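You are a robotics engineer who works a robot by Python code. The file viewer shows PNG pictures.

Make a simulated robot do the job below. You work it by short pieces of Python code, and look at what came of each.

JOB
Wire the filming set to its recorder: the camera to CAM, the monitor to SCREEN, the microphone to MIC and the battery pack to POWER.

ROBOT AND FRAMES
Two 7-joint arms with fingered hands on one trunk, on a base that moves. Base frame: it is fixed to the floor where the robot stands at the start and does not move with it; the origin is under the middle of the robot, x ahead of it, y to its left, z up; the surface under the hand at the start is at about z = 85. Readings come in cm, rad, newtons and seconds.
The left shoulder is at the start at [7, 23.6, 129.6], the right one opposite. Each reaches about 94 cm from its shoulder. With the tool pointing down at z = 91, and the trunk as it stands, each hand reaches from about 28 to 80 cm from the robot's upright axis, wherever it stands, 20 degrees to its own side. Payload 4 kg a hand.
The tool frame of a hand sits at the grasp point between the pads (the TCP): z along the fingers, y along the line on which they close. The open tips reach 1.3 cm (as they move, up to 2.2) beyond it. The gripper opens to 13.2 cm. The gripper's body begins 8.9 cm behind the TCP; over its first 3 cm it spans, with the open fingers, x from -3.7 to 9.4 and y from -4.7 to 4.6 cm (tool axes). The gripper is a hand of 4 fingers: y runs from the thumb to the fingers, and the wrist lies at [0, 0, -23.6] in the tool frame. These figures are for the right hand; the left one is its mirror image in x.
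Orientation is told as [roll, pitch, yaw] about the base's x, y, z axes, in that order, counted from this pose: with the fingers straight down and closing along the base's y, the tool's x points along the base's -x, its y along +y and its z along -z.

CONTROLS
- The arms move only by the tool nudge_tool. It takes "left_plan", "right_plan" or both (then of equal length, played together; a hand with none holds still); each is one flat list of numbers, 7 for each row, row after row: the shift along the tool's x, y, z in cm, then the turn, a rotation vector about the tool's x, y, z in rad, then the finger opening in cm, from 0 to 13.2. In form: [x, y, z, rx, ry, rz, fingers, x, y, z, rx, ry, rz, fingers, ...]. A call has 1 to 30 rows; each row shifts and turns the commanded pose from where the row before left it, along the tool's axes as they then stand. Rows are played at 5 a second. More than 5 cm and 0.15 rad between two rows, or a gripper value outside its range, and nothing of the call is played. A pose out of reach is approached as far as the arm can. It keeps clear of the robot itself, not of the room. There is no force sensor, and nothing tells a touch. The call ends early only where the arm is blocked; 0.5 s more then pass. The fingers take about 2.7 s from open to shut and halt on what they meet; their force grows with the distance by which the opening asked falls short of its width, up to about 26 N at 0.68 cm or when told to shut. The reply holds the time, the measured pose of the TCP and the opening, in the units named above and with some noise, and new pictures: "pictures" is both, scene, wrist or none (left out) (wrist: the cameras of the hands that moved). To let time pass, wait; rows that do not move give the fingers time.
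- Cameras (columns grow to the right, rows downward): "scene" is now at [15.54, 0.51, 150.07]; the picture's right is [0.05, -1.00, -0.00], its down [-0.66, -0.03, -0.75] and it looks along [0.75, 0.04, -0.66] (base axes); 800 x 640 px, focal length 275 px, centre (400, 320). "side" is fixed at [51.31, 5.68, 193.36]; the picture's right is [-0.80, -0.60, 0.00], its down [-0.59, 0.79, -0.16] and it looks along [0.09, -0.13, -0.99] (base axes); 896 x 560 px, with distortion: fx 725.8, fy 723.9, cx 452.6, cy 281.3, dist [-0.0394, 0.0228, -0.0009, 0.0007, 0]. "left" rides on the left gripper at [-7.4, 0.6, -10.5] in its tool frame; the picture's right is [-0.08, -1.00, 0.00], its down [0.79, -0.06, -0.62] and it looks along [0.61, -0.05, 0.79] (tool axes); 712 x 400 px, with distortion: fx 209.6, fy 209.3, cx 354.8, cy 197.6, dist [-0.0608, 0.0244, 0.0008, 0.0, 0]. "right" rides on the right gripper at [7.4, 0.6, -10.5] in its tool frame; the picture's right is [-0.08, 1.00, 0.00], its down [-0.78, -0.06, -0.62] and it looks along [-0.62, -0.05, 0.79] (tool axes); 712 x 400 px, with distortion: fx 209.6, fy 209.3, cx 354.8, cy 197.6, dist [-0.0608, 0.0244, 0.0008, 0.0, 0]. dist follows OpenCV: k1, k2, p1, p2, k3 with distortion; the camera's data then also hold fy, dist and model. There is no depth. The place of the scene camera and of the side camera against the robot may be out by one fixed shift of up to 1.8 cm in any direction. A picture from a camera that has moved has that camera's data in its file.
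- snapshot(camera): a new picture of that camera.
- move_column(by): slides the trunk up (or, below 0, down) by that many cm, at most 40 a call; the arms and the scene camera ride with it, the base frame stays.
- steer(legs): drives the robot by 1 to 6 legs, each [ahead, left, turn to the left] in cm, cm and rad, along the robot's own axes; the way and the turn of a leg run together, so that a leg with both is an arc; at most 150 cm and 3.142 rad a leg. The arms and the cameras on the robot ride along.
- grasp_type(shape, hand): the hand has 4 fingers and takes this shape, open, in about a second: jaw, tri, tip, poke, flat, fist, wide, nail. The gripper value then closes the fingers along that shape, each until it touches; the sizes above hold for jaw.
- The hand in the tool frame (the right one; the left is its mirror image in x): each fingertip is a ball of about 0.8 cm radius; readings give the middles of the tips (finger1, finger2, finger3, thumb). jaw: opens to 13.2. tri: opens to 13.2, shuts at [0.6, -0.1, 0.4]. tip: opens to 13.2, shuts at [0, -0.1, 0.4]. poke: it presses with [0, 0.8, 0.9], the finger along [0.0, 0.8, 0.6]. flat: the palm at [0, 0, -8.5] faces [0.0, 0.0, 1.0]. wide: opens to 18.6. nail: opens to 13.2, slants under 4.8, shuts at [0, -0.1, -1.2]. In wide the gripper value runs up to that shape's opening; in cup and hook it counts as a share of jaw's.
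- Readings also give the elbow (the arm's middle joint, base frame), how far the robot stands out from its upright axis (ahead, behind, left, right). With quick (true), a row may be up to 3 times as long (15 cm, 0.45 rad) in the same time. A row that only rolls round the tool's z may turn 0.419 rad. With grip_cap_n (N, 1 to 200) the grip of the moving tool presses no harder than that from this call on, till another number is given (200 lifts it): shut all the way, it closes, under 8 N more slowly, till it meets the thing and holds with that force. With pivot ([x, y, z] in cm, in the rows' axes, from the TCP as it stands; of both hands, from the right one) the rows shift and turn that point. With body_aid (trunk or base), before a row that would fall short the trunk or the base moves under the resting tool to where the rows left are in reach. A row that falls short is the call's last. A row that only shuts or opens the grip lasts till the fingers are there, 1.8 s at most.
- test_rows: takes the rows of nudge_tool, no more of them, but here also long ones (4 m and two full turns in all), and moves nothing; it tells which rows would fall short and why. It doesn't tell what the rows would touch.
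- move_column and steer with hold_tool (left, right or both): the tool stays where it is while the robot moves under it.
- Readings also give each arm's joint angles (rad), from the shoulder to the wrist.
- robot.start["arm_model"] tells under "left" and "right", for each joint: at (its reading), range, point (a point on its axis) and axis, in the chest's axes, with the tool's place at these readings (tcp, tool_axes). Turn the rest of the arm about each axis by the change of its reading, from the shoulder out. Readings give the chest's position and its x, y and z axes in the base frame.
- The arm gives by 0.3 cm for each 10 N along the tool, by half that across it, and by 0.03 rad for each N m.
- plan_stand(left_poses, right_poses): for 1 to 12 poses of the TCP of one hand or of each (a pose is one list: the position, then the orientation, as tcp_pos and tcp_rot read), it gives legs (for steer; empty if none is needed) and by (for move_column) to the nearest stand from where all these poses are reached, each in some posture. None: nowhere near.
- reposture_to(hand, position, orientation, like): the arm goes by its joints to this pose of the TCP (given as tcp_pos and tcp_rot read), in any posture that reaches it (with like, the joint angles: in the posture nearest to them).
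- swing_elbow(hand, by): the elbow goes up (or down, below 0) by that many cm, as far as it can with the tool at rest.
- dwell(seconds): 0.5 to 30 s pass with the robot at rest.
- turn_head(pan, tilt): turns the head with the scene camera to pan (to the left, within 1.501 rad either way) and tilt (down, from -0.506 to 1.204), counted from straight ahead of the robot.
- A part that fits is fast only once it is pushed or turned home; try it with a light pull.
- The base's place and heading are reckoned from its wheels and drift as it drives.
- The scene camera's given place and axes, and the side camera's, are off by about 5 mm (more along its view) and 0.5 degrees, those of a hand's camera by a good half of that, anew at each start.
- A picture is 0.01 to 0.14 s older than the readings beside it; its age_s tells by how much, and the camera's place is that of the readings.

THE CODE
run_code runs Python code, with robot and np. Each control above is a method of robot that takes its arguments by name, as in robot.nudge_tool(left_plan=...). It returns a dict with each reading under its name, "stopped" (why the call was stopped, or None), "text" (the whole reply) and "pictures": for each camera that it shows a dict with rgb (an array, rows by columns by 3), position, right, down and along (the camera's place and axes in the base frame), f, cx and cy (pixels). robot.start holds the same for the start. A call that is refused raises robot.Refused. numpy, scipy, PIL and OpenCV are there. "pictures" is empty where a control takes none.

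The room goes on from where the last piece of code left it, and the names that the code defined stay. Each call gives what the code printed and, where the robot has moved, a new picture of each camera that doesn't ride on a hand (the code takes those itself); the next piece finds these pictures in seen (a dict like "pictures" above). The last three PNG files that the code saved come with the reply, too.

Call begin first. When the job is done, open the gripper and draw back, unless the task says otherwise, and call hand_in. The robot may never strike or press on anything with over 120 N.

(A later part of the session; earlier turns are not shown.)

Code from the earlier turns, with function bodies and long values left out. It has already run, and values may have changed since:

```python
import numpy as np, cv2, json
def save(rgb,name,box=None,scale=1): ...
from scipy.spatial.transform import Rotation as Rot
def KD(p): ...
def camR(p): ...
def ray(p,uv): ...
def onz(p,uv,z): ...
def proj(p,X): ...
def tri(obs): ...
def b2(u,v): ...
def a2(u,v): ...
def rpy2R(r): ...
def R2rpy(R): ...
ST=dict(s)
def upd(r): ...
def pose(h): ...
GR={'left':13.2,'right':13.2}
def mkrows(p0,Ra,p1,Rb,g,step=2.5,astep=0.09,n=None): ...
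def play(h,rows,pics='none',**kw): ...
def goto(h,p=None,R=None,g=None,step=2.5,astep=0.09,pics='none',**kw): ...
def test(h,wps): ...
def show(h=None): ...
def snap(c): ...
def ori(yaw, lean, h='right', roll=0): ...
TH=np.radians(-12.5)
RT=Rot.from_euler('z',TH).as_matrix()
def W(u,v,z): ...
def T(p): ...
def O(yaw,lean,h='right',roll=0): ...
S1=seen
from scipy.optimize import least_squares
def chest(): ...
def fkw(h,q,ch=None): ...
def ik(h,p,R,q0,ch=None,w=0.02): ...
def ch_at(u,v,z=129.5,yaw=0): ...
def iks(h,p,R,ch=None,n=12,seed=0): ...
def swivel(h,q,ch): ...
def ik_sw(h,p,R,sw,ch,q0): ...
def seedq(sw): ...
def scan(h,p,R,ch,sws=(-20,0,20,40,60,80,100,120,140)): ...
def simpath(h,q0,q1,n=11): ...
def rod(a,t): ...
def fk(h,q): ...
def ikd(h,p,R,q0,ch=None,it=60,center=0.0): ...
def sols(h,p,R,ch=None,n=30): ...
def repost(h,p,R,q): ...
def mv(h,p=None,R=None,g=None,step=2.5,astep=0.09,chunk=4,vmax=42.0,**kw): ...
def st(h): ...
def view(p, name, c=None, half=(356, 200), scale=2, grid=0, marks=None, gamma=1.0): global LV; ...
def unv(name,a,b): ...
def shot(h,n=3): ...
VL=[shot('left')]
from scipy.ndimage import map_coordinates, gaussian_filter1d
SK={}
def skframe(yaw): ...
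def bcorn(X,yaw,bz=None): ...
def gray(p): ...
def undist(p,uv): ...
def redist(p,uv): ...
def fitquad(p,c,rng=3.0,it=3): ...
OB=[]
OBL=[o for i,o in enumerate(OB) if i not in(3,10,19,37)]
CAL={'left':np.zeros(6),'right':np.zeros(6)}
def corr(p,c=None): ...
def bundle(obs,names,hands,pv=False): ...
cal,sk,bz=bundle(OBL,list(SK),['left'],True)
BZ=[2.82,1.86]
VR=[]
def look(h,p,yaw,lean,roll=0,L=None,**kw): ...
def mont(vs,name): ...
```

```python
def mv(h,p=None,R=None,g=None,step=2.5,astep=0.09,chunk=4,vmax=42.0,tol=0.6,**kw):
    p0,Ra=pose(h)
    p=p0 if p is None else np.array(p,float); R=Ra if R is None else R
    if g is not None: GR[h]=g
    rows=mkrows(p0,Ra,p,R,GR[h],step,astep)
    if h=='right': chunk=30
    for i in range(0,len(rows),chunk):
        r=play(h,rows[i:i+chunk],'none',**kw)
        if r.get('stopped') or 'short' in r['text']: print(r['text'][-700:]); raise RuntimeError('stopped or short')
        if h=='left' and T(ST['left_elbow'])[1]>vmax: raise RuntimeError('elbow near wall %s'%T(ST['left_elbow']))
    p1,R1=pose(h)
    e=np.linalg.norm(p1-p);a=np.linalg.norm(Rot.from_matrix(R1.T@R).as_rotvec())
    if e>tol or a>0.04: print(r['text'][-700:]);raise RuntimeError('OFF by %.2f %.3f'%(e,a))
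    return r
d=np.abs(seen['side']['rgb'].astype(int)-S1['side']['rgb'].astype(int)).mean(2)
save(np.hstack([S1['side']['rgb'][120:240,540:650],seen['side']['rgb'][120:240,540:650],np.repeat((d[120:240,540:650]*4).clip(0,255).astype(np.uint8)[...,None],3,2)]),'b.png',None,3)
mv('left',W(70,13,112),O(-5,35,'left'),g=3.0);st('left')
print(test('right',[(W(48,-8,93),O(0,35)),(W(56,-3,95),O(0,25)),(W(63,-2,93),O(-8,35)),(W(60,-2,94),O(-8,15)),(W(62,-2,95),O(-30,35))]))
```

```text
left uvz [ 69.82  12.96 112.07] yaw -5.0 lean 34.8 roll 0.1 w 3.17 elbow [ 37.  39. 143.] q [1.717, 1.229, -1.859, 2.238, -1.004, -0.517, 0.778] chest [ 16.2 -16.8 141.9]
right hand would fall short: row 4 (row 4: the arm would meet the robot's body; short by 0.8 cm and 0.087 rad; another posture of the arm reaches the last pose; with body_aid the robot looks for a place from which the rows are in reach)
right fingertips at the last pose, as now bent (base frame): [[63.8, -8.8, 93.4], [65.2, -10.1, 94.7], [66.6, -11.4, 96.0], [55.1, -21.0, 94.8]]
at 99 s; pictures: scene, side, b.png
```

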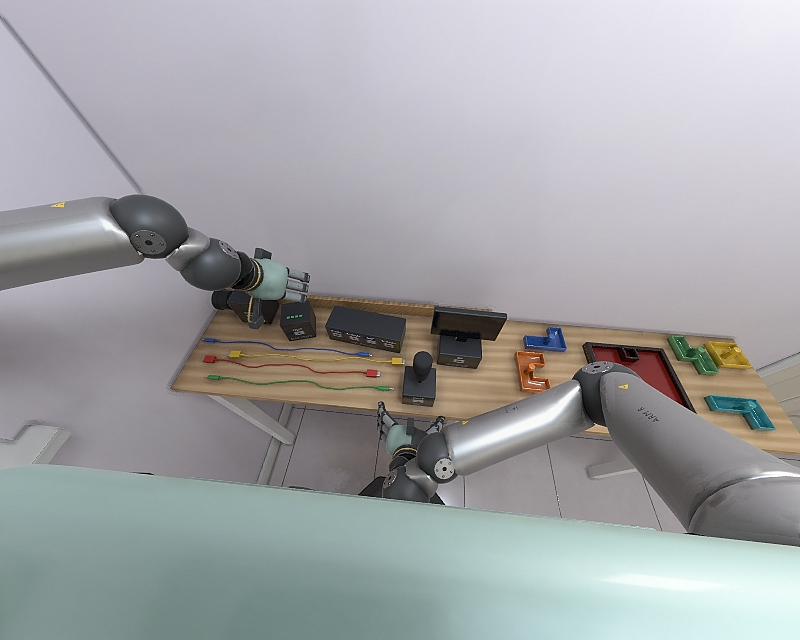

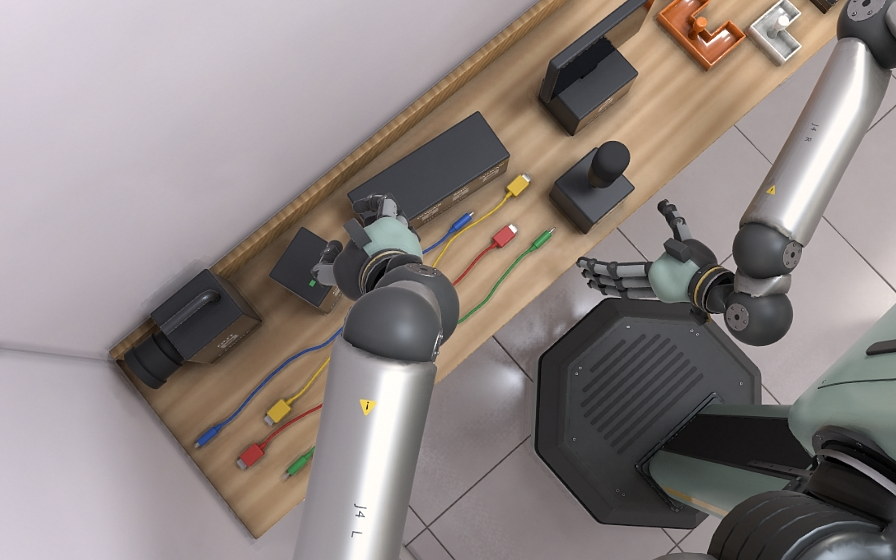

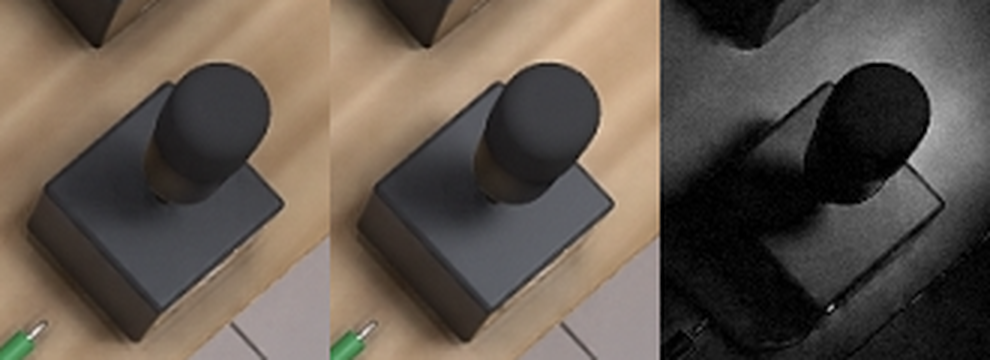

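```python
mv('right',W(48,-7,93),O(0,35))
look('right',(56,-3,95),0,28,0,VR)
look('right',(63,-2,93),-8,35,0,VR)
look('right',(65,-3,93),-8,20,0,VR)
look('right',(63,-2,95),-30,35,0,VR)
look('right',(64,0,94),-8,42,-12,VR)
look('right',(63,0,94),8,38,10,VR)
mont(VR[6:],'a.png')
```

```text
right uvz [56.   -2.89 94.76] yaw 0.4 lean 27.8 roll 0.5 w 13.17 elbow [ 38. -38. 111.] q [0.426, 0.017, -1.257, 1.738, -0.393, -1.703, 0.079] chest [ 16.2 -16.6 141.9]
right uvz [62.91 -2.15 93.18] yaw -8.1 lean 35.3 roll 0.1 w 13.17 elbow [ 43. -36. 114.] q [0.621, -0.044, -1.398, 1.489, -0.298, -1.618, 0.25] chest [ 16.3 -16.8 141.9]
right uvz [65.02 -3.03 92.84] yaw -7.9 lean 19.9 roll -0.4 w 13.17 elbow [ 40. -33. 112.] q [0.457, -0.147, -0.956, 1.395, -0.429, -1.63, -0.04] chest [ 16.3 -16.8 141.9]
right uvz [63.12 -1.96 95.22] yaw -30.1 lean 34.9 roll -0.1 w 13.17 elbow [ 43. -31. 115.] q [0.616, -0.201, -1.333, 1.318, -0.18, -1.819, 0.396] chest [ 16.3 -16.6 141.9]
right uvz [63.97  0.04 93.98] yaw -7.9 lean 42.0 roll -12.0 w 13.17 elbow [ 45. -29. 117.] q [0.705, -0.227, -1.504, 1.239, -0.335, -1.724, 0.248] chest [ 16.3 -16.6 141.9]
right uvz [62.92 -0.02 94.07] yaw 8.1 lean 38.0 roll 10.5 w 13.17 elbow [ 46. -41. 116.] q [0.721, 0.11, -1.504, 1.649, -0.333, -1.306, 0.281] chest [ 16.4 -16.6 141.9]
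at 112 s; pictures: scene, side, a.png
```

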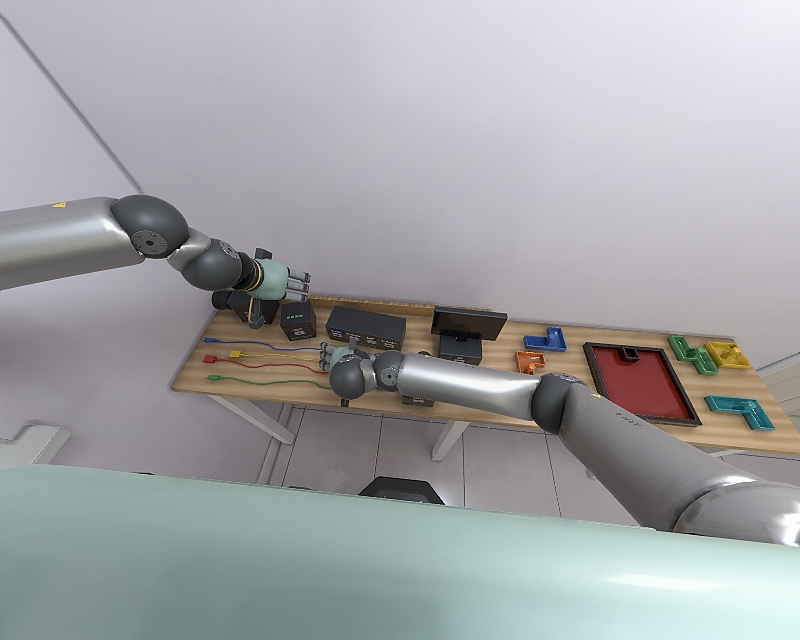

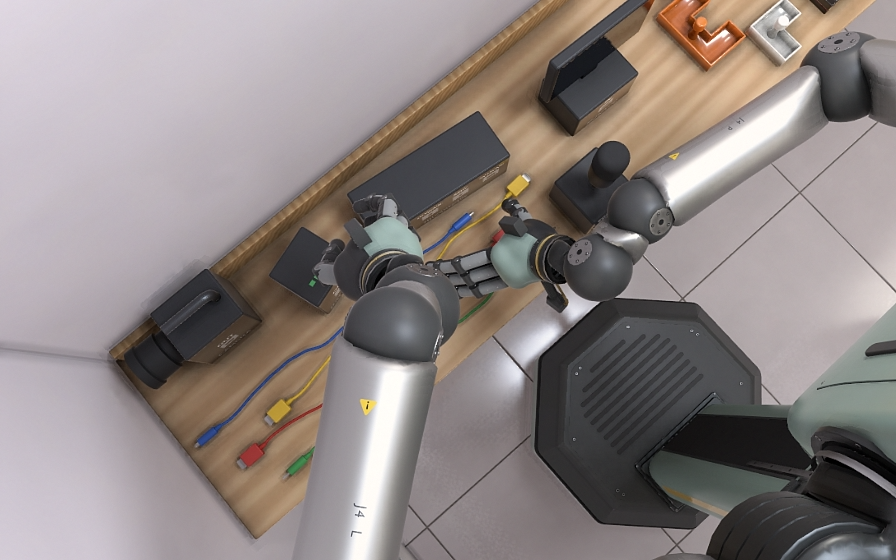

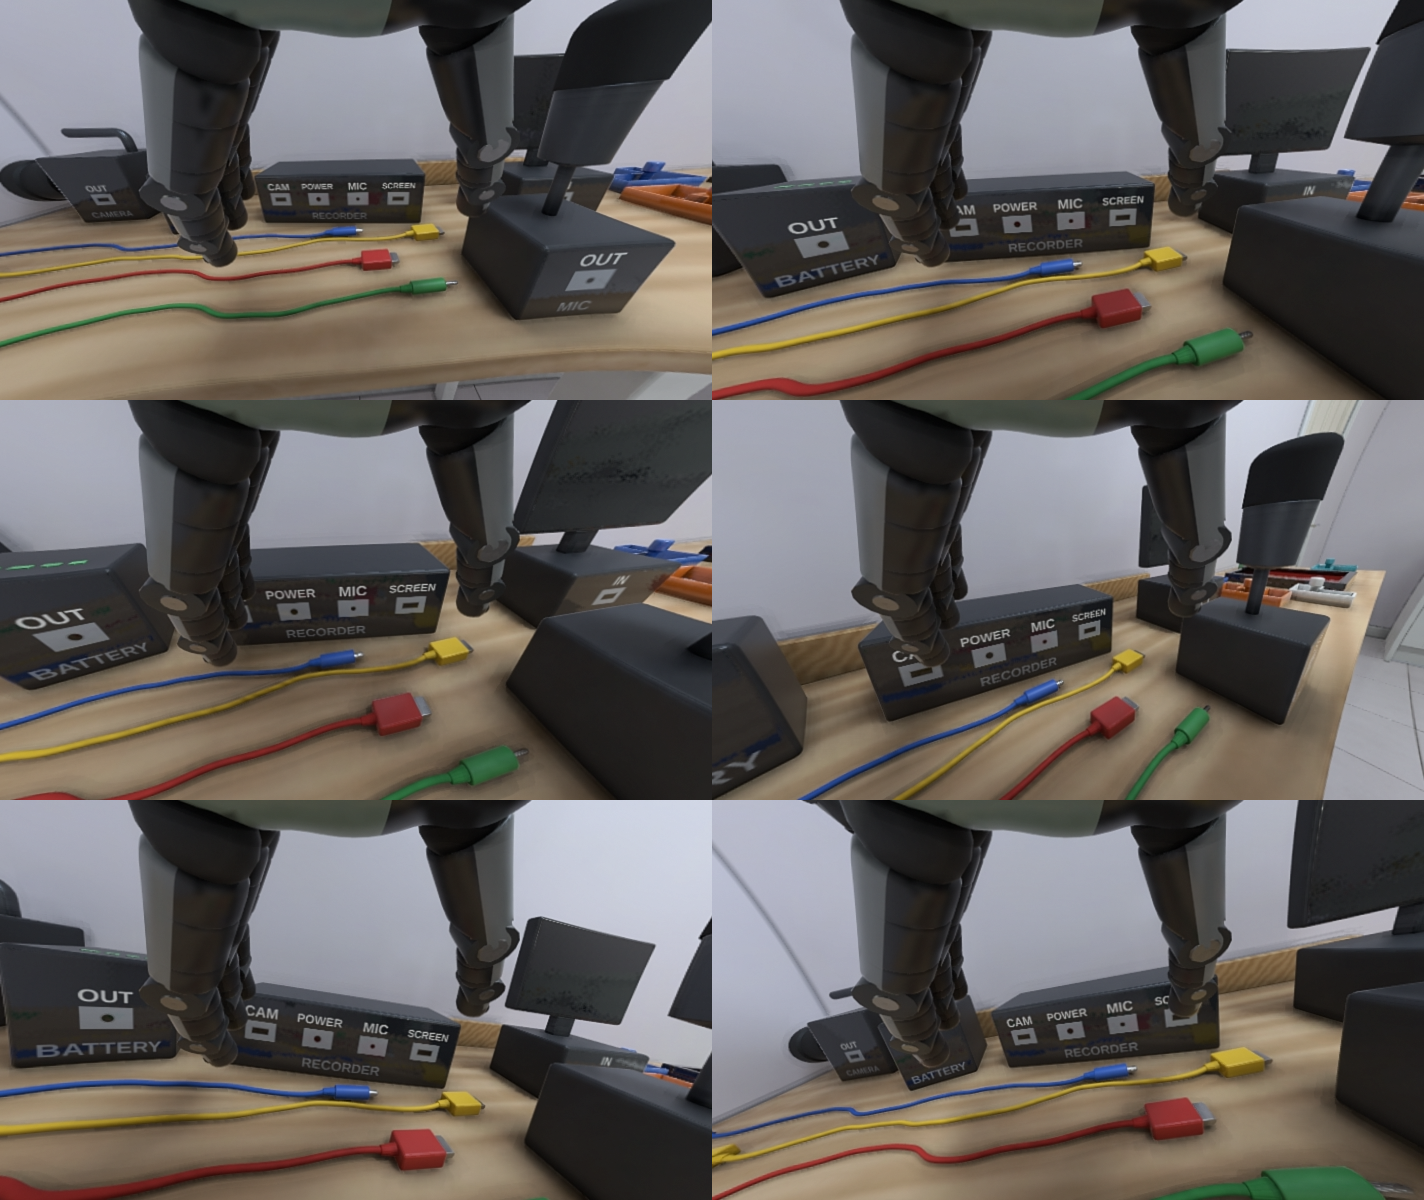

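```python
for i,v in enumerate(VR): v['id']=i
def fl(x,y): return (711-x,399-y)
X,res=tri([(VR[0],fl(302,314)),(VR[1],fl(304,235)),(VR[2],fl(315,224)),(VR[3],fl(365,204)),(VR[8],fl(609,196))]);print(T(X),res);SK['MON']=(X,TH)
X,res=tri([(VR[2],fl(111,362)),(VR[4],fl(353,220)),(VR[5],fl(374,220)),(VR[6],fl(590,281))]);print(T(X),res);SK['MICD']=(X,TH)
vis={0:['MON','SCREEN'],1:['MON'],2:['MON','MICD'],3:['MON'],4:['MICD','SCREEN','MON','CAMERA'],5:['MICD','MIC','SCREEN','CAMERA','BAT','MON'],6:['CAM','POWER','MIC','SCREEN','CAMERA','MICD'],7:['BAT','POWER','MIC','SCREEN'],8:['BAT','POWER','MIC','SCREEN','MON'],9:['POWER','MIC','SCREEN'],10:['BAT','CAM','POWER','MIC','SCREEN'],11:['CAM','POWER','MIC','CAMERA']}
def findbez(v,n,srch=8):
    # template search by contrast, then edge fit
    vv=corr(v);X,yw=SK[n];g=gray(v);nn,l,z=skframe(yw)
    a=np.linspace(-1,1,9)
    def ring(w,h): return proj(vv,[X+i*w*l+j*h*z for i in a for j in(-1,1)]+[X+j*w*l+i*h*z for i in a[1:-1] for j in(-1,1)])
    pi,po=ring(BZ[0]/2-.22,BZ[1]/2-.22),ring(BZ[0]/2+.2,BZ[1]/2+.2);best=None
    for du in range(-srch,srch+1):
        for dv in range(-srch,srch+1):
            sc=np.percentile(map_coordinates(g,[pi[:,1]+dv,pi[:,0]+du],order=1)-map_coordinates(g,[po[:,1]+dv,po[:,0]+du],order=1),25)
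            if best is None or sc>best[0]: best=(sc,du,dv)
    cc,q=fitquad(v,proj(vv,bcorn(X,yw))+best[1:],2.0)
    return (v,n,cc,q)
def tiles_of(obs,name):
    tiles=[]
    for i,(v,n,cc,q) in enumerate(obs):
        t=view(v,None,cc.mean(0),(32,22),3,marks=[(np.r_[cc,cc[:1]],(0,255,0))]);cv2.putText(t,'%d %s %.2f'%(i,n,q),(2,12),0,.4,(255,255,0));tiles.append(t)
    while len(tiles)%7: tiles.append(tiles[0]*0)
    save(np.vstack([np.hstack(tiles[i:i+7]) for i in range(0,len(tiles),7)]),name)
OBR=[findbez(VR[i],n) for i in vis for n in vis[i]]
tiles_of(OBR,'a.png')
good=[o for o in OBR if o[3]<0.25];print(len(good),len(OBR))
cal,sk,bz=bundle(OBL+good,list(SK),['left','right'],True)
```

```text
[ 66.574 -29.555  89.493] [array([-0.078, -0.365]), array([-0.458,  0.365]), array([-0.076, -1.535]), array([0.279, 0.439]), array([0.7  , 1.157])]
[ 53.847 -18.616  89.435] [array([-6.051, -3.939]), array([1.289, 0.605]), array([1.983, 2.06 ]), array([-0.255,  1.167])]
43 43
rms 0.15818416744193495 bz [2.798 1.829 0.151] cal {'left': array([ 0.068,  0.289,  0.04 , -0.002,  0.003, -0.002]), 'right': array([ 0.159, -0.439,  0.445,  0.001, -0.005, -0.006])} sd [0.062 0.068 0.063 0.002 0.002 0.001 0.064 0.071 0.061 0.002 0.001 0.001]
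CAM [71.714  6.968 89.007] -7.5
POWER [71.076  1.659 88.987] -7.7
MIC [70.452 -3.674 88.957] -7.4
SCREEN [69.794 -9.018 88.943] -7.2
BAT [71.214 18.456 89.042] 16.2
CAMERA [75.6   35.361 89.075] -0.3
MON [ 66.742 -29.555  88.905] -1.2
MICD [ 54.042 -18.624  88.914] -0.2
0 [0.019 0.006] [ 0.069  0.007  0.055 -0.001 -0.001  0.002]
1 [ 0.007 -0.002] [ 0.019 -0.009 -0.02   0.001  0.002  0.001]
2 [0.003 0.   ] [ 0.016 -0.018  0.035  0.001  0.001  0.001]
3 [-0.003 -0.003] [ 0.013 -0.003 -0.016 -0.     0.001  0.   ]
4 [0.009 0.006] [-0.02  -0.012 -0.005  0.002  0.001 -0.002]
5 [-0.006  0.005] [-0.047  0.011 -0.031  0.    -0.    -0.001]
6 [-0.001 -0.007] [-0.002  0.007  0.001  0.    -0.001 -0.   ]
7 [-0.014  0.025] [-0.041  0.021  0.008 -0.005 -0.005 -0.001]
8 [ 0.163 -0.011] [ 0.013 -0.006 -0.001  0.001  0.002 -0.001]
9 [-0.022  0.072] [-0.034 -0.001  0.     0.    -0.004 -0.001]
10 [-0.006 -0.049] [-0.025 -0.003  0.011  0.    -0.001 -0.002]
11 [-0.112  0.023] [-0.013 -0.004  0.001  0.001 -0.003  0.001]
12 [ 0.003 -0.017] [ 0.035  0.052 -0.004 -0.002  0.     0.001]
13 [0.008 0.011] [ 0.043 -0.     0.014 -0.001 -0.     0.001]
14 [-0.004  0.005] [-0.002 -0.002 -0.097 -0.    -0.    -0.   ]
15 [-0.001  0.007] [ 0.011  0.009 -0.009 -0.     0.    -0.001]
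16 [-0.008  0.002] [-0.016  0.001 -0.004  0.     0.001  0.   ]
17 [0.014 0.008] [ 0.019  0.007  0.005 -0.002  0.002 -0.001]
18 [-0.005 -0.002] [-0.005 -0.013  0.048  0.001  0.     0.001]
19 [-0.003  0.014] [-0.011 -0.018 -0.006  0.002 -0.001  0.001]
at 112 s; pictures: a.png
```

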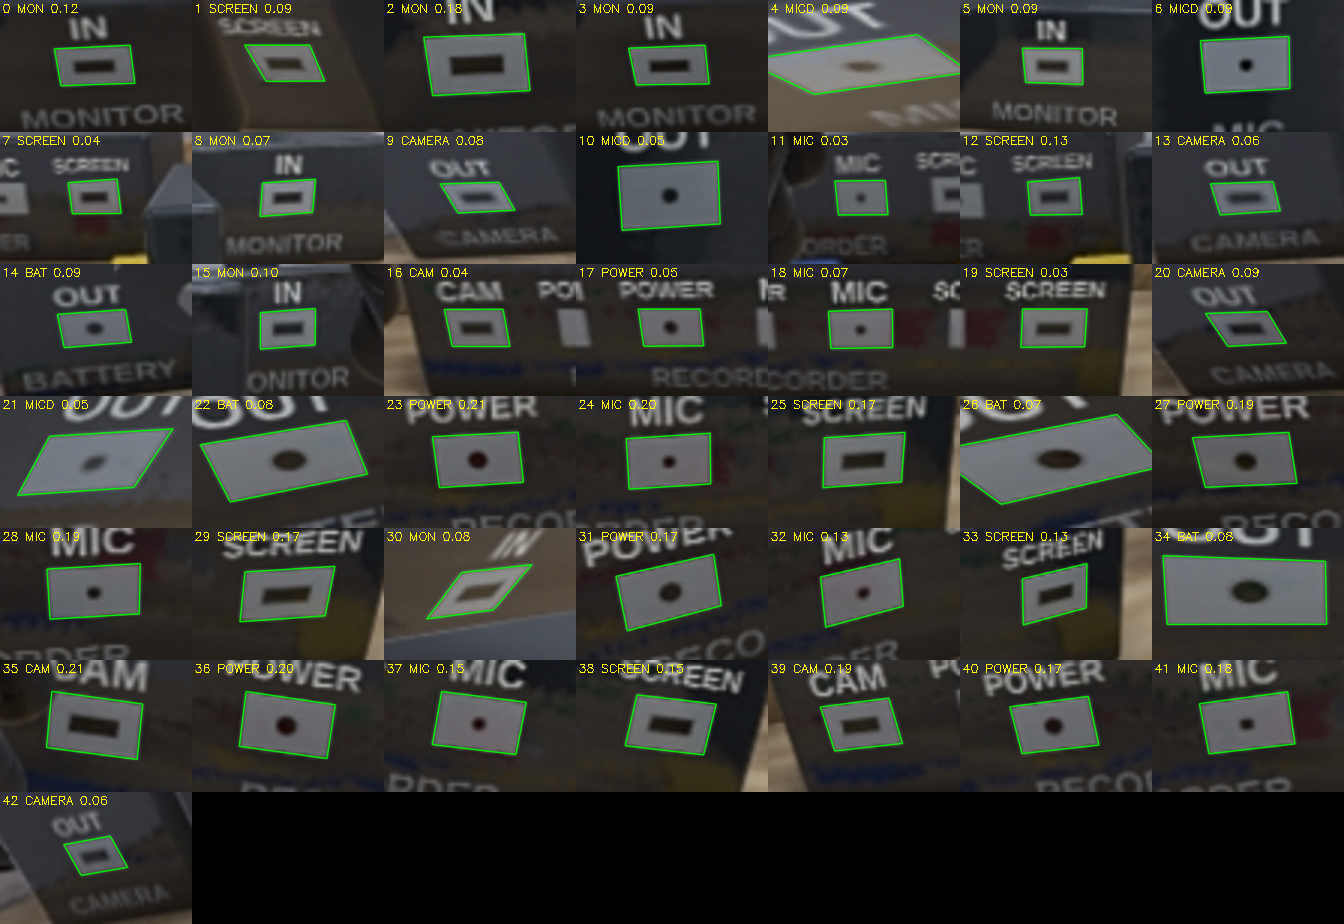

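```python
CAL.update(cal);SK.update(sk);BZ=[2.8,1.83]
view(VR[7],'a.png',fl(440,310),(115,70),6,10)
view(VR[8],'b.png',fl(420,310),(125,85),5.6,10)
view(VR[10],'c.png',fl(410,325),(110,55),6.3,10)
```

```text
at 112 s; pictures: a.png, b.png, c.png
```

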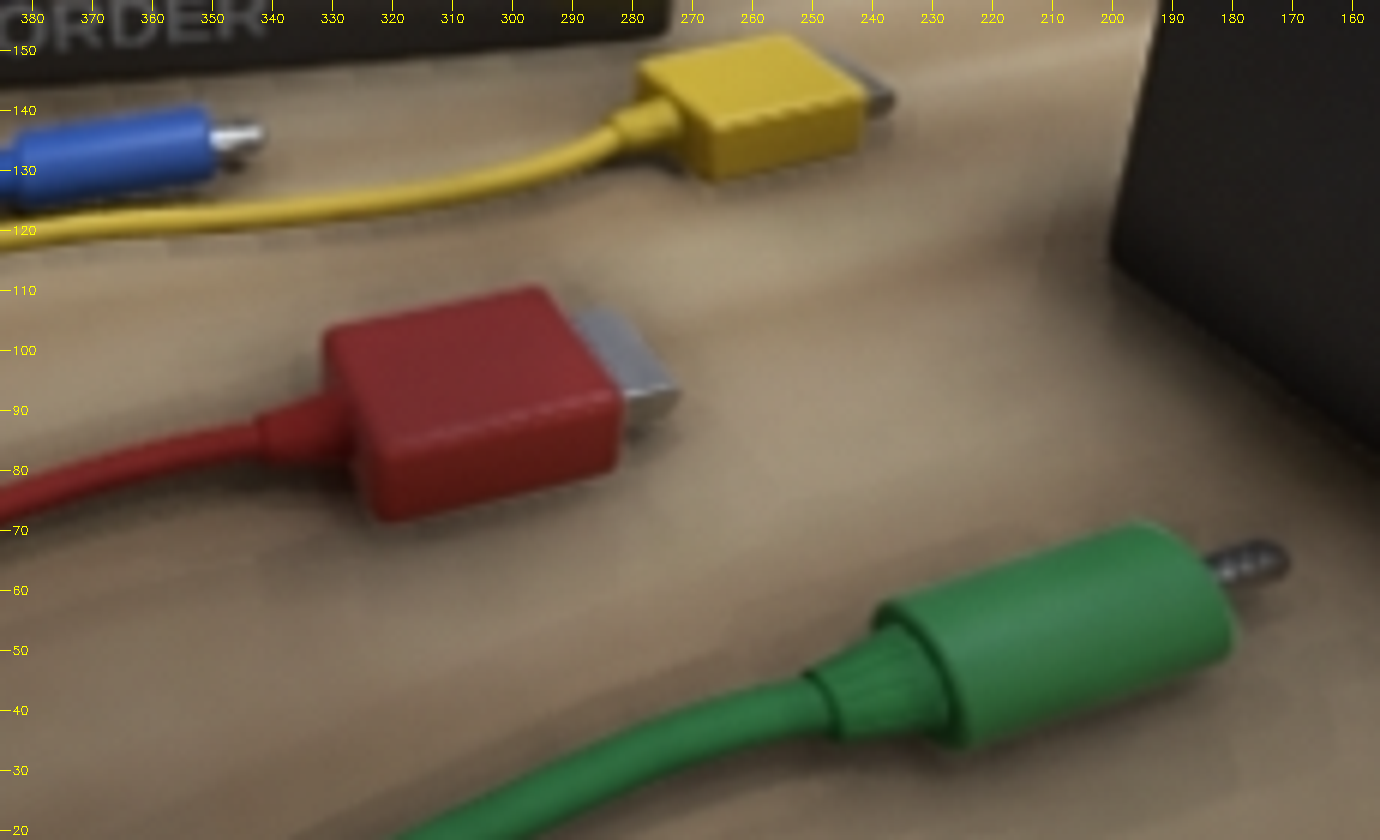

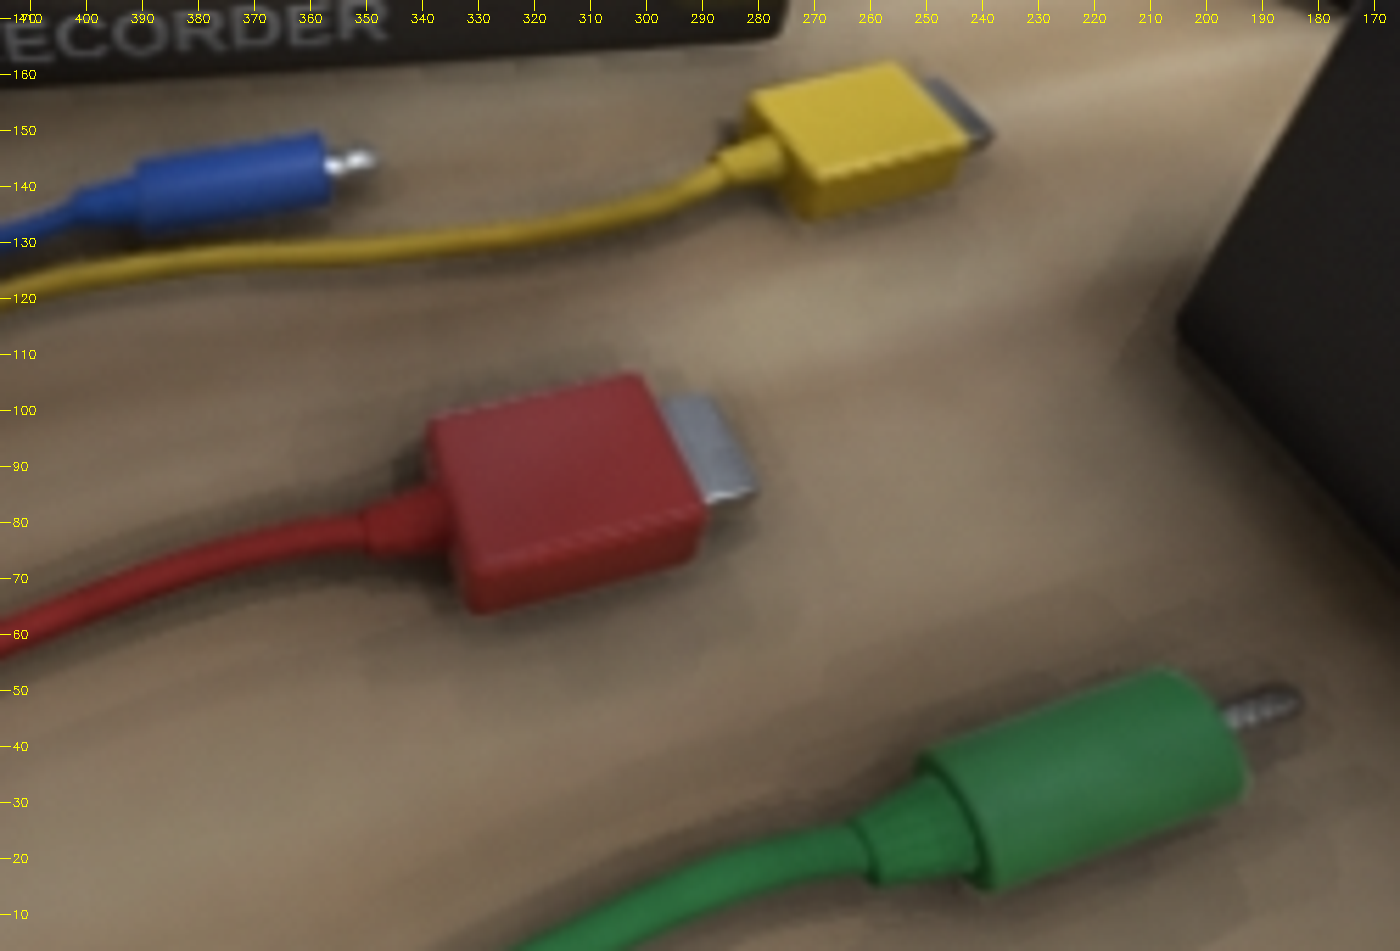

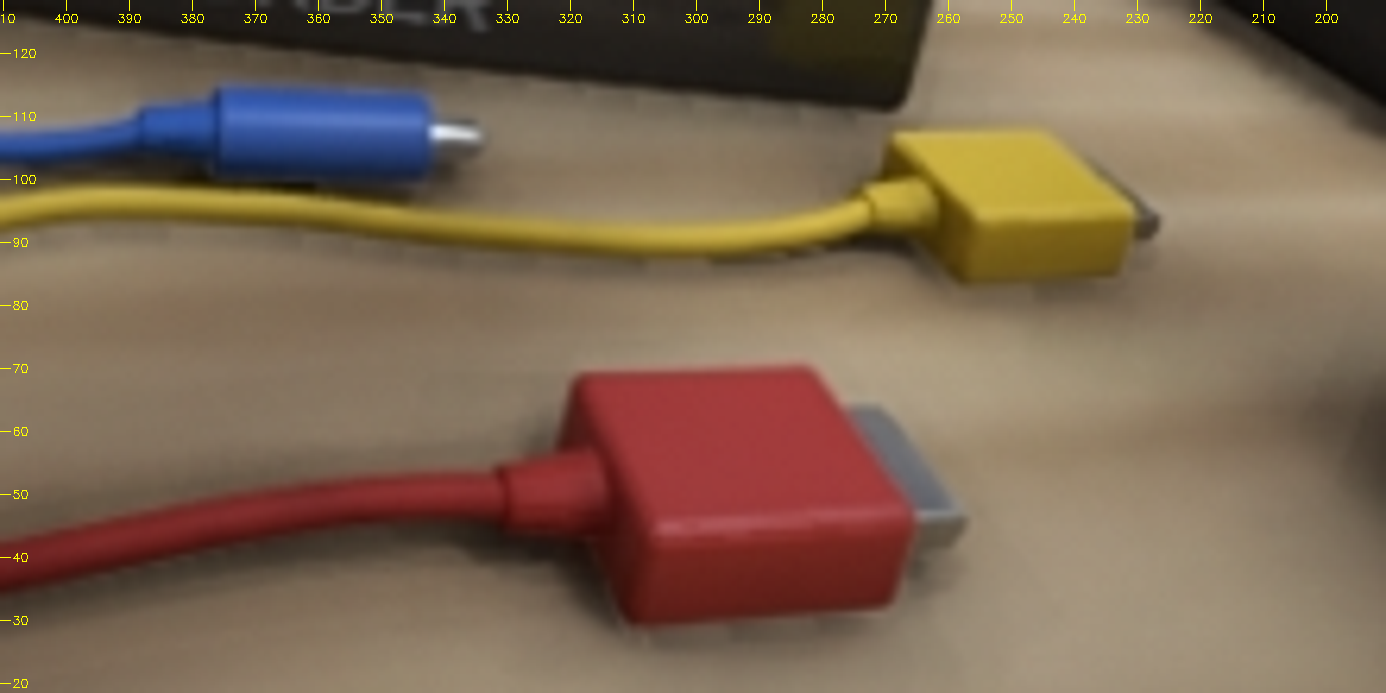

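```python
va,vb,vc=corr(VR[7]),corr(VR[8]),corr(VR[10])
def t3(a,b,c):
    obs=[(v,unv(n,*x)) for v,n,x in[(va,'a.png',a),(vb,'b.png',b),(vc,'c.png',c)] if x]
    X,res=tri(obs);return T(X),np.round(res,1).tolist()
pts={'rft':((324,326),(427,420),(574,374)),'fft':((543,284),(640,371),(813,364)),'fnt':((624,388),(709,506),(916,508)),'rnt':((376,455),(470,568),(653,533)),'rnb':((378,525),(470,616),(628,627)),'fnb':((615,468),(694,557),(890,605)),'mft':((612,307),(705,393),(882,406)),'mnt':((681,385),(757,482),(968,508)),'relief':((258,436),(362,531),(500,495)),
'bluetip':((266,133),(379,159),(484,134)),'recBR':((668,35),(780,38),(903,112)),'greentip':((1291,558),(1304,697),None)}
Q={}
for k,v in pts.items(): Q[k],r=t3(*v);print(k,Q[k],r)
for a,b in[('rft','fft'),('rnt','fnt'),('rft','rnt'),('fft','fnt'),('rnt','rnb'),('fnt','fnb'),('mft','mnt')]: print(a,b,np.linalg.norm(Q[a]-Q[b]))
print((Q['mft']+Q['mnt'])/2-(Q['fft']+Q['fnt'])/2)
```

```text
rft [62.842 -3.434 86.161] [[0.2, -0.1], [-0.0, 0.1], [-0.2, -0.0]]
fft [62.89  -6.306 86.14 ] [[0.0, 0.3], [0.0, -0.0], [-0.0, -0.3]]
fnt [61.026 -6.336 86.176] [[0.0, -0.1], [0.1, 0.1], [-0.2, -0.0]]
rnt [60.943 -3.427 86.149] [[-0.2, 0.7], [-0.4, -0.5], [0.8, -0.2]]
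rnb [60.93  -3.451 85.11 ] [[-0.1, 0.0], [0.1, -0.0], [0.1, 0.1]]
fnb [60.992 -6.317 85.068] [[-0.2, -0.1], [0.2, 0.0], [0.0, 0.1]]
mft [62.602 -7.115 85.822] [[-0.0, 0.1], [0.3, 0.2], [-0.4, -0.3]]
mnt [61.319 -7.241 85.781] [[0.3, 0.6], [-0.5, -0.2], [0.2, -0.4]]
relief [61.901 -2.382 85.662] [[-0.1, -0.1], [0.0, -0.1], [0.1, 0.2]]
bluetip [67.665 -4.013 85.723] [[0.4, 0.3], [-0.1, 0.1], [-0.2, -0.5]]
recBR [ 69.458 -12.239  85.153] [[-0.2, 0.0], [0.2, -0.0], [-0.0, -0.0]]
greentip [ 57.925 -11.864  85.537] [[-0.2, 0.0], [0.2, 0.0]]
rft fft 2.873138299915056
rnt fnt 2.9104007123808593
rft rnt 1.8988358222076687
fft fnt 1.8642353278659543
rnt rnb 1.0391938317657208
fnt fnb 1.1087850195037474
mft mnt 1.2902978661117537
[ 0.002 -0.857 -0.357]
at 112 s; pictures: none, as the robot has not moved
```

```python
from scipy.spatial import ConvexHull
DIM={'flat':[2.95,1.95,1.1],'round':[3.0,1.2,1.2]}
KIND={'red':'flat','yellow':'flat','blue':'round','green':'round'}
MET={'red':(0.9,1.39,0.445),'yellow':(0.9,1.39,0.445),'blue':(1.0,.55,.55),'green':(1.4,.35,.35)}
def chroma(c,col):
    c=np.asarray(c,float);R,G,B=c[...,0],c[...,1],c[...,2];s=R+G+B+25
    return {'red':(R-np.maximum(G,B))/s-0.17,'yellow':(np.minimum(R,G)-B)/s-0.17,'blue':(B-np.maximum(R,G))/s-0.10,'green':(G-np.maximum(R,B))/s-0.06}[col]
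_sph=np.array([[np.cos(a)*np.cos(b),np.sin(a)*np.cos(b),np.sin(b)] for a in np.linspace(0,np.pi/2,4) for b in np.linspace(0,np.pi/2,4)])
def bodypts(col,dim=None):
    L,Wd,H=dim if dim is not None else DIM[KIND[col]]
    if KIND[col]=='flat':
        r=0.12
        return np.unique(np.round(np.vstack([np.array([-L/2,0,0])+np.array(sg)*(np.array([L/2-r,Wd/2-r,H/2-r])+r*_sph) for sg in[(a,b,c) for a in(1,-1) for b in(1,-1) for c in(1,-1)]]),7),axis=0) if False else np.vstack([np.array([-L/2,0,0])+np.array(sg)*(np.array([L/2-r,Wd/2-r,H/2-r])+r*_sph) for sg in[(a,b,c) for a in(1,-1) for b in(1,-1) for c in(1,-1)]])
    a=np.linspace(0,2*np.pi,48,endpoint=False)
    return np.vstack([np.c_[np.full(48,x),r*np.cos(a),r*np.sin(a)] for x,r in[(0,Wd/2-.05),(-.05,Wd/2),(-L+.05,Wd/2),(-L,Wd/2-.05)]])
def metpts(col):
    l,w,h=MET[col]
    if KIND[col]=='flat': return np.array([[x,y*w/2,z*h/2] for x in(0,l) for y in(1,-1) for z in(1,-1)])
    a=np.linspace(0,2*np.pi,16,endpoint=False);return np.vstack([np.c_[np.full(16,x),w/2*np.cos(a),w/2*np.sin(a)] for x in(0,l)])
def hull2(v,X):
    uv=proj(v,X);h=ConvexHull(uv).vertices;return uv[np.r_[h,h[0]]]
def plugmarks(v,col,p,R):
    return [(hull2(v,bodypts(col)@R.T+p),(255,255,255)),(hull2(v,metpts(col)@R.T+p),(0,255,255))]
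def samp(v,xy): return np.stack([map_coordinates(v['rgb'][...,k].astype(np.float32),[xy[...,1],xy[...,0]],order=1,mode='nearest') for k in range(3)],-1)
def edges(v,col,p,R,dim,rng,occ=None):
    B=bodypts(col,dim);uv=proj(v,B@R.T+p);h=ConvexHull(uv).vertices;h=np.r_[h,h[0]]
    seg=np.linalg.norm(np.diff(uv[h],axis=0),axis=1);cs=np.r_[0,np.cumsum(seg)];S=np.arange(0.5,cs[-1],1.2)
    k=np.searchsorted(cs,S)-1;t=(S-cs[k])/seg[k];i0,i1=h[k],h[k+1]
    x=uv[i0]*(1-t[:,None])+uv[i1]*t[:,None];d=(uv[i1]-uv[i0])/seg[k][:,None];n=np.c_[d[:,1],-d[:,0]]
    n*=np.sign(np.sum(n*(x-uv.mean(0)),1))[:,None]
    ss=np.arange(-rng-3,rng+3.01,.25);prof=samp(v,x[:,None]+ss[None,:,None]*n[:,None]);ch=chroma(prof,col);out=[]
    H,Wd=v['rgb'].shape[:2]
    for j in range(len(x)):
        if not(3<x[j,0]<Wd-4 and 3<x[j,1]<H-4): continue
        if occ is not None and occ[int(round(x[j,1])),int(round(x[j,0]))]: continue
        c=np.where((ch[j,:-1]>0)&(ch[j,1:]<=0))[0];c=c[(c>=10)&(c<len(ss)-11)]
        if not len(c): continue
        c=c[np.argmin(abs(ss[c]))]
        if ch[j,c-8]<=0 or ch[j,c+9]>0: continue
        ci,co=prof[j,c-9],prof[j,c+10];w=(prof[j,c-9:c+11]-co)@(ci-co)/max(np.sum((ci-co)**2),1)
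        m=np.where((w[:-1]>.5)&(w[1:]<=.5))[0]
        if not len(m): continue
        m=m[np.argmin(abs(m-9))];s_=ss[c-9+m]+.25*(w[m]-.5)/(w[m]-w[m+1])
        out.append((i0[j],i1[j],t[j],*(x[j]+s_*n[j]),*n[j]))
    return np.array(out).reshape(-1,7)
def fitplug(col,views,p,R,prior=None,freedim=False,rngs=(6,4,2.5,1.5,1.2),verbose=True,occs=None):
    """views: corrected views whose frame is the one p,R live in. prior(p,R)->residuals"""
    dim=np.array(DIM[KIND[col]],float);p=np.array(p,float);R=R.copy()
    for rng in rngs:
        E=[edges(v,col,p,R,dim,rng,occs[i] if occs else None) for i,v in enumerate(views)]
        def f(x):
            RR=R@cv2.Rodrigues(x[3:6])[0];pp=p+x[:3];B=bodypts(col,dim+(x[6:9] if freedim else 0));r=[]
            for v,e in zip(views,E):
                if not len(e): continue
                X=B[e[:,0].astype(int)]*(1-e[:,2:3])+B[e[:,1].astype(int)]*e[:,2:3]
                r.append(np.sum((proj(v,X@RR.T+pp)-e[:,3:5])*e[:,5:7],1)/(0.25*max(rng,1.5)))
            r=np.concatenate(r);r=np.sign(r)*np.sqrt(np.log1p(r*r))
            return np.r_[r,x[:3]*.3,x[3:6]*2,x[6:]*2,(prior(pp,RR) if prior else [])]
        r=least_squares(f,np.zeros(9 if freedim else 6),diff_step=None);x=r.x
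        p=p+x[:3];R=R@cv2.Rodrigues(x[3:6])[0]
        if freedim: dim=dim+x[6:9]
    N=sum(len(e) for e in E);sdv=np.sqrt(np.diag(np.linalg.inv(r.jac.T@r.jac)))
    if verbose: print(col,'n',[len(e) for e in E],'rms px %.2f'%(r.fun[:N].std()*.375),'sd',sdv[:3].round(3),np.degrees(sdv[3:6]).round(1),dim if freedim else '')
    return p,R
def Rp(yaw,pitch=0,roll=0): return RT@Rot.from_euler('ZYX',[yaw,-pitch,roll],degrees=True).as_matrix()
def ypr(R): 
    a=Rot.from_matrix(RT.T@R).as_euler('ZYX',degrees=True);return np.array([a[0],-a[1],a[2]])
ZT=85.1
def ontable(col,sz=0.3):
    H=DIM[KIND[col]][2]/2
    return lambda p,R: np.array([(p[2]-ZT-H)/sz,R[2,0]/0.004,R[2,1]/0.004])
PL={}
for col,p,yw in [('red',(61.96,-6.33,85.62),-90),('yellow',(66.4,-13.1,85.62),-85),('blue',(67.6,-3.0,85.7),-88),('green',(57.8,-10.4,85.7),-88)]:
    vs=[corr(VR[i]) for i in((6,7,8,9,10,11) if col!='green' else (6,7,8,9))]
    pp,RR=fitplug(col,vs,W(*p),Rp(yw),ontable(col),True);PL[col]=(pp,RR);print('  ',T(pp),ypr(RR))
    vs=[corr(VL[i]) for i in ((0,2,3,4) if col!='green' else (0,3,4))]
    p2,R2=fitplug(col,vs,pp,RR,ontable(col),True);print('  L',T(p2),ypr(R2))
mk=lambda v:sum([plugmarks(v,c,*PL[c]) for c in PL],[])
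view(VR[8],'b.png',fl(420,310),(125,85),5.6,10,marks=mk(vb))
view(VR[6],'a.png',fl(390,260),(80,45),8,10,marks=mk(corr(VR[6])))
```

```text
red n [72, 108, 115, 99, 124, 129] rms px 0.29 sd [0.006 0.006 0.008] [0.2 0.2 0.2] [2.92  2.    1.137]
   [61.917 -6.322 85.624] [-89.217  -0.222  -0.145]
red n [110, 82, 91, 81] rms px 0.26 sd [0.011 0.016 0.019] [0.2 0.2 0.2] [2.985 2.039 1.175]
  L [62.157 -6.58  85.314] [-89.385  -0.025   0.073]
yellow n [59, 78, 81, 61, 84, 104] rms px 0.34 sd [0.014 0.018 0.014] [0.2 0.2 0.4] [2.868 1.997 1.158]
   [ 66.489 -13.153  85.602] [-87.468  -0.094   0.124]
yellow n [51, 192, 63, 0] rms px 0.27 sd [0.039 0.068 0.048] [0.2 0.2 0.3] [2.996 2.021 1.197]
  L [ 66.945 -13.666  85.26 ] [-86.783  -0.143  -0.036]
blue n [47, 67, 69, 68, 72, 68] rms px 0.32 sd [0.019 0.01  0.015] [0.2 0.2 0.4] [2.943 1.135 1.2  ]
   [67.75  -3.098 85.685] [-88.956   0.051  -0.014]
blue n [65, 83, 61, 51] rms px 0.28 sd [0.025 0.017 0.024] [0.2 0.2 0.4] [2.947 1.137 1.2  ]
  L [67.976 -3.21  85.513] [-89.153  -0.059  -0.028]
green n [71, 115, 113, 78] rms px 0.28 sd [0.003 0.008 0.008] [0.2 0.2 0.1] [3.016 1.144 1.2  ]
   [ 57.893 -10.43   85.608] [-88.05    0.015   0.015]
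green n [85, 79, 76] rms px 0.31 sd [0.007 0.02  0.019] [0.2 0.2 0.2] [3.127 1.175 1.2  ]
  L [ 58.06  -10.837  85.263] [-87.955   0.014  -0.028]
at 112 s; pictures: b.png, a.png
```

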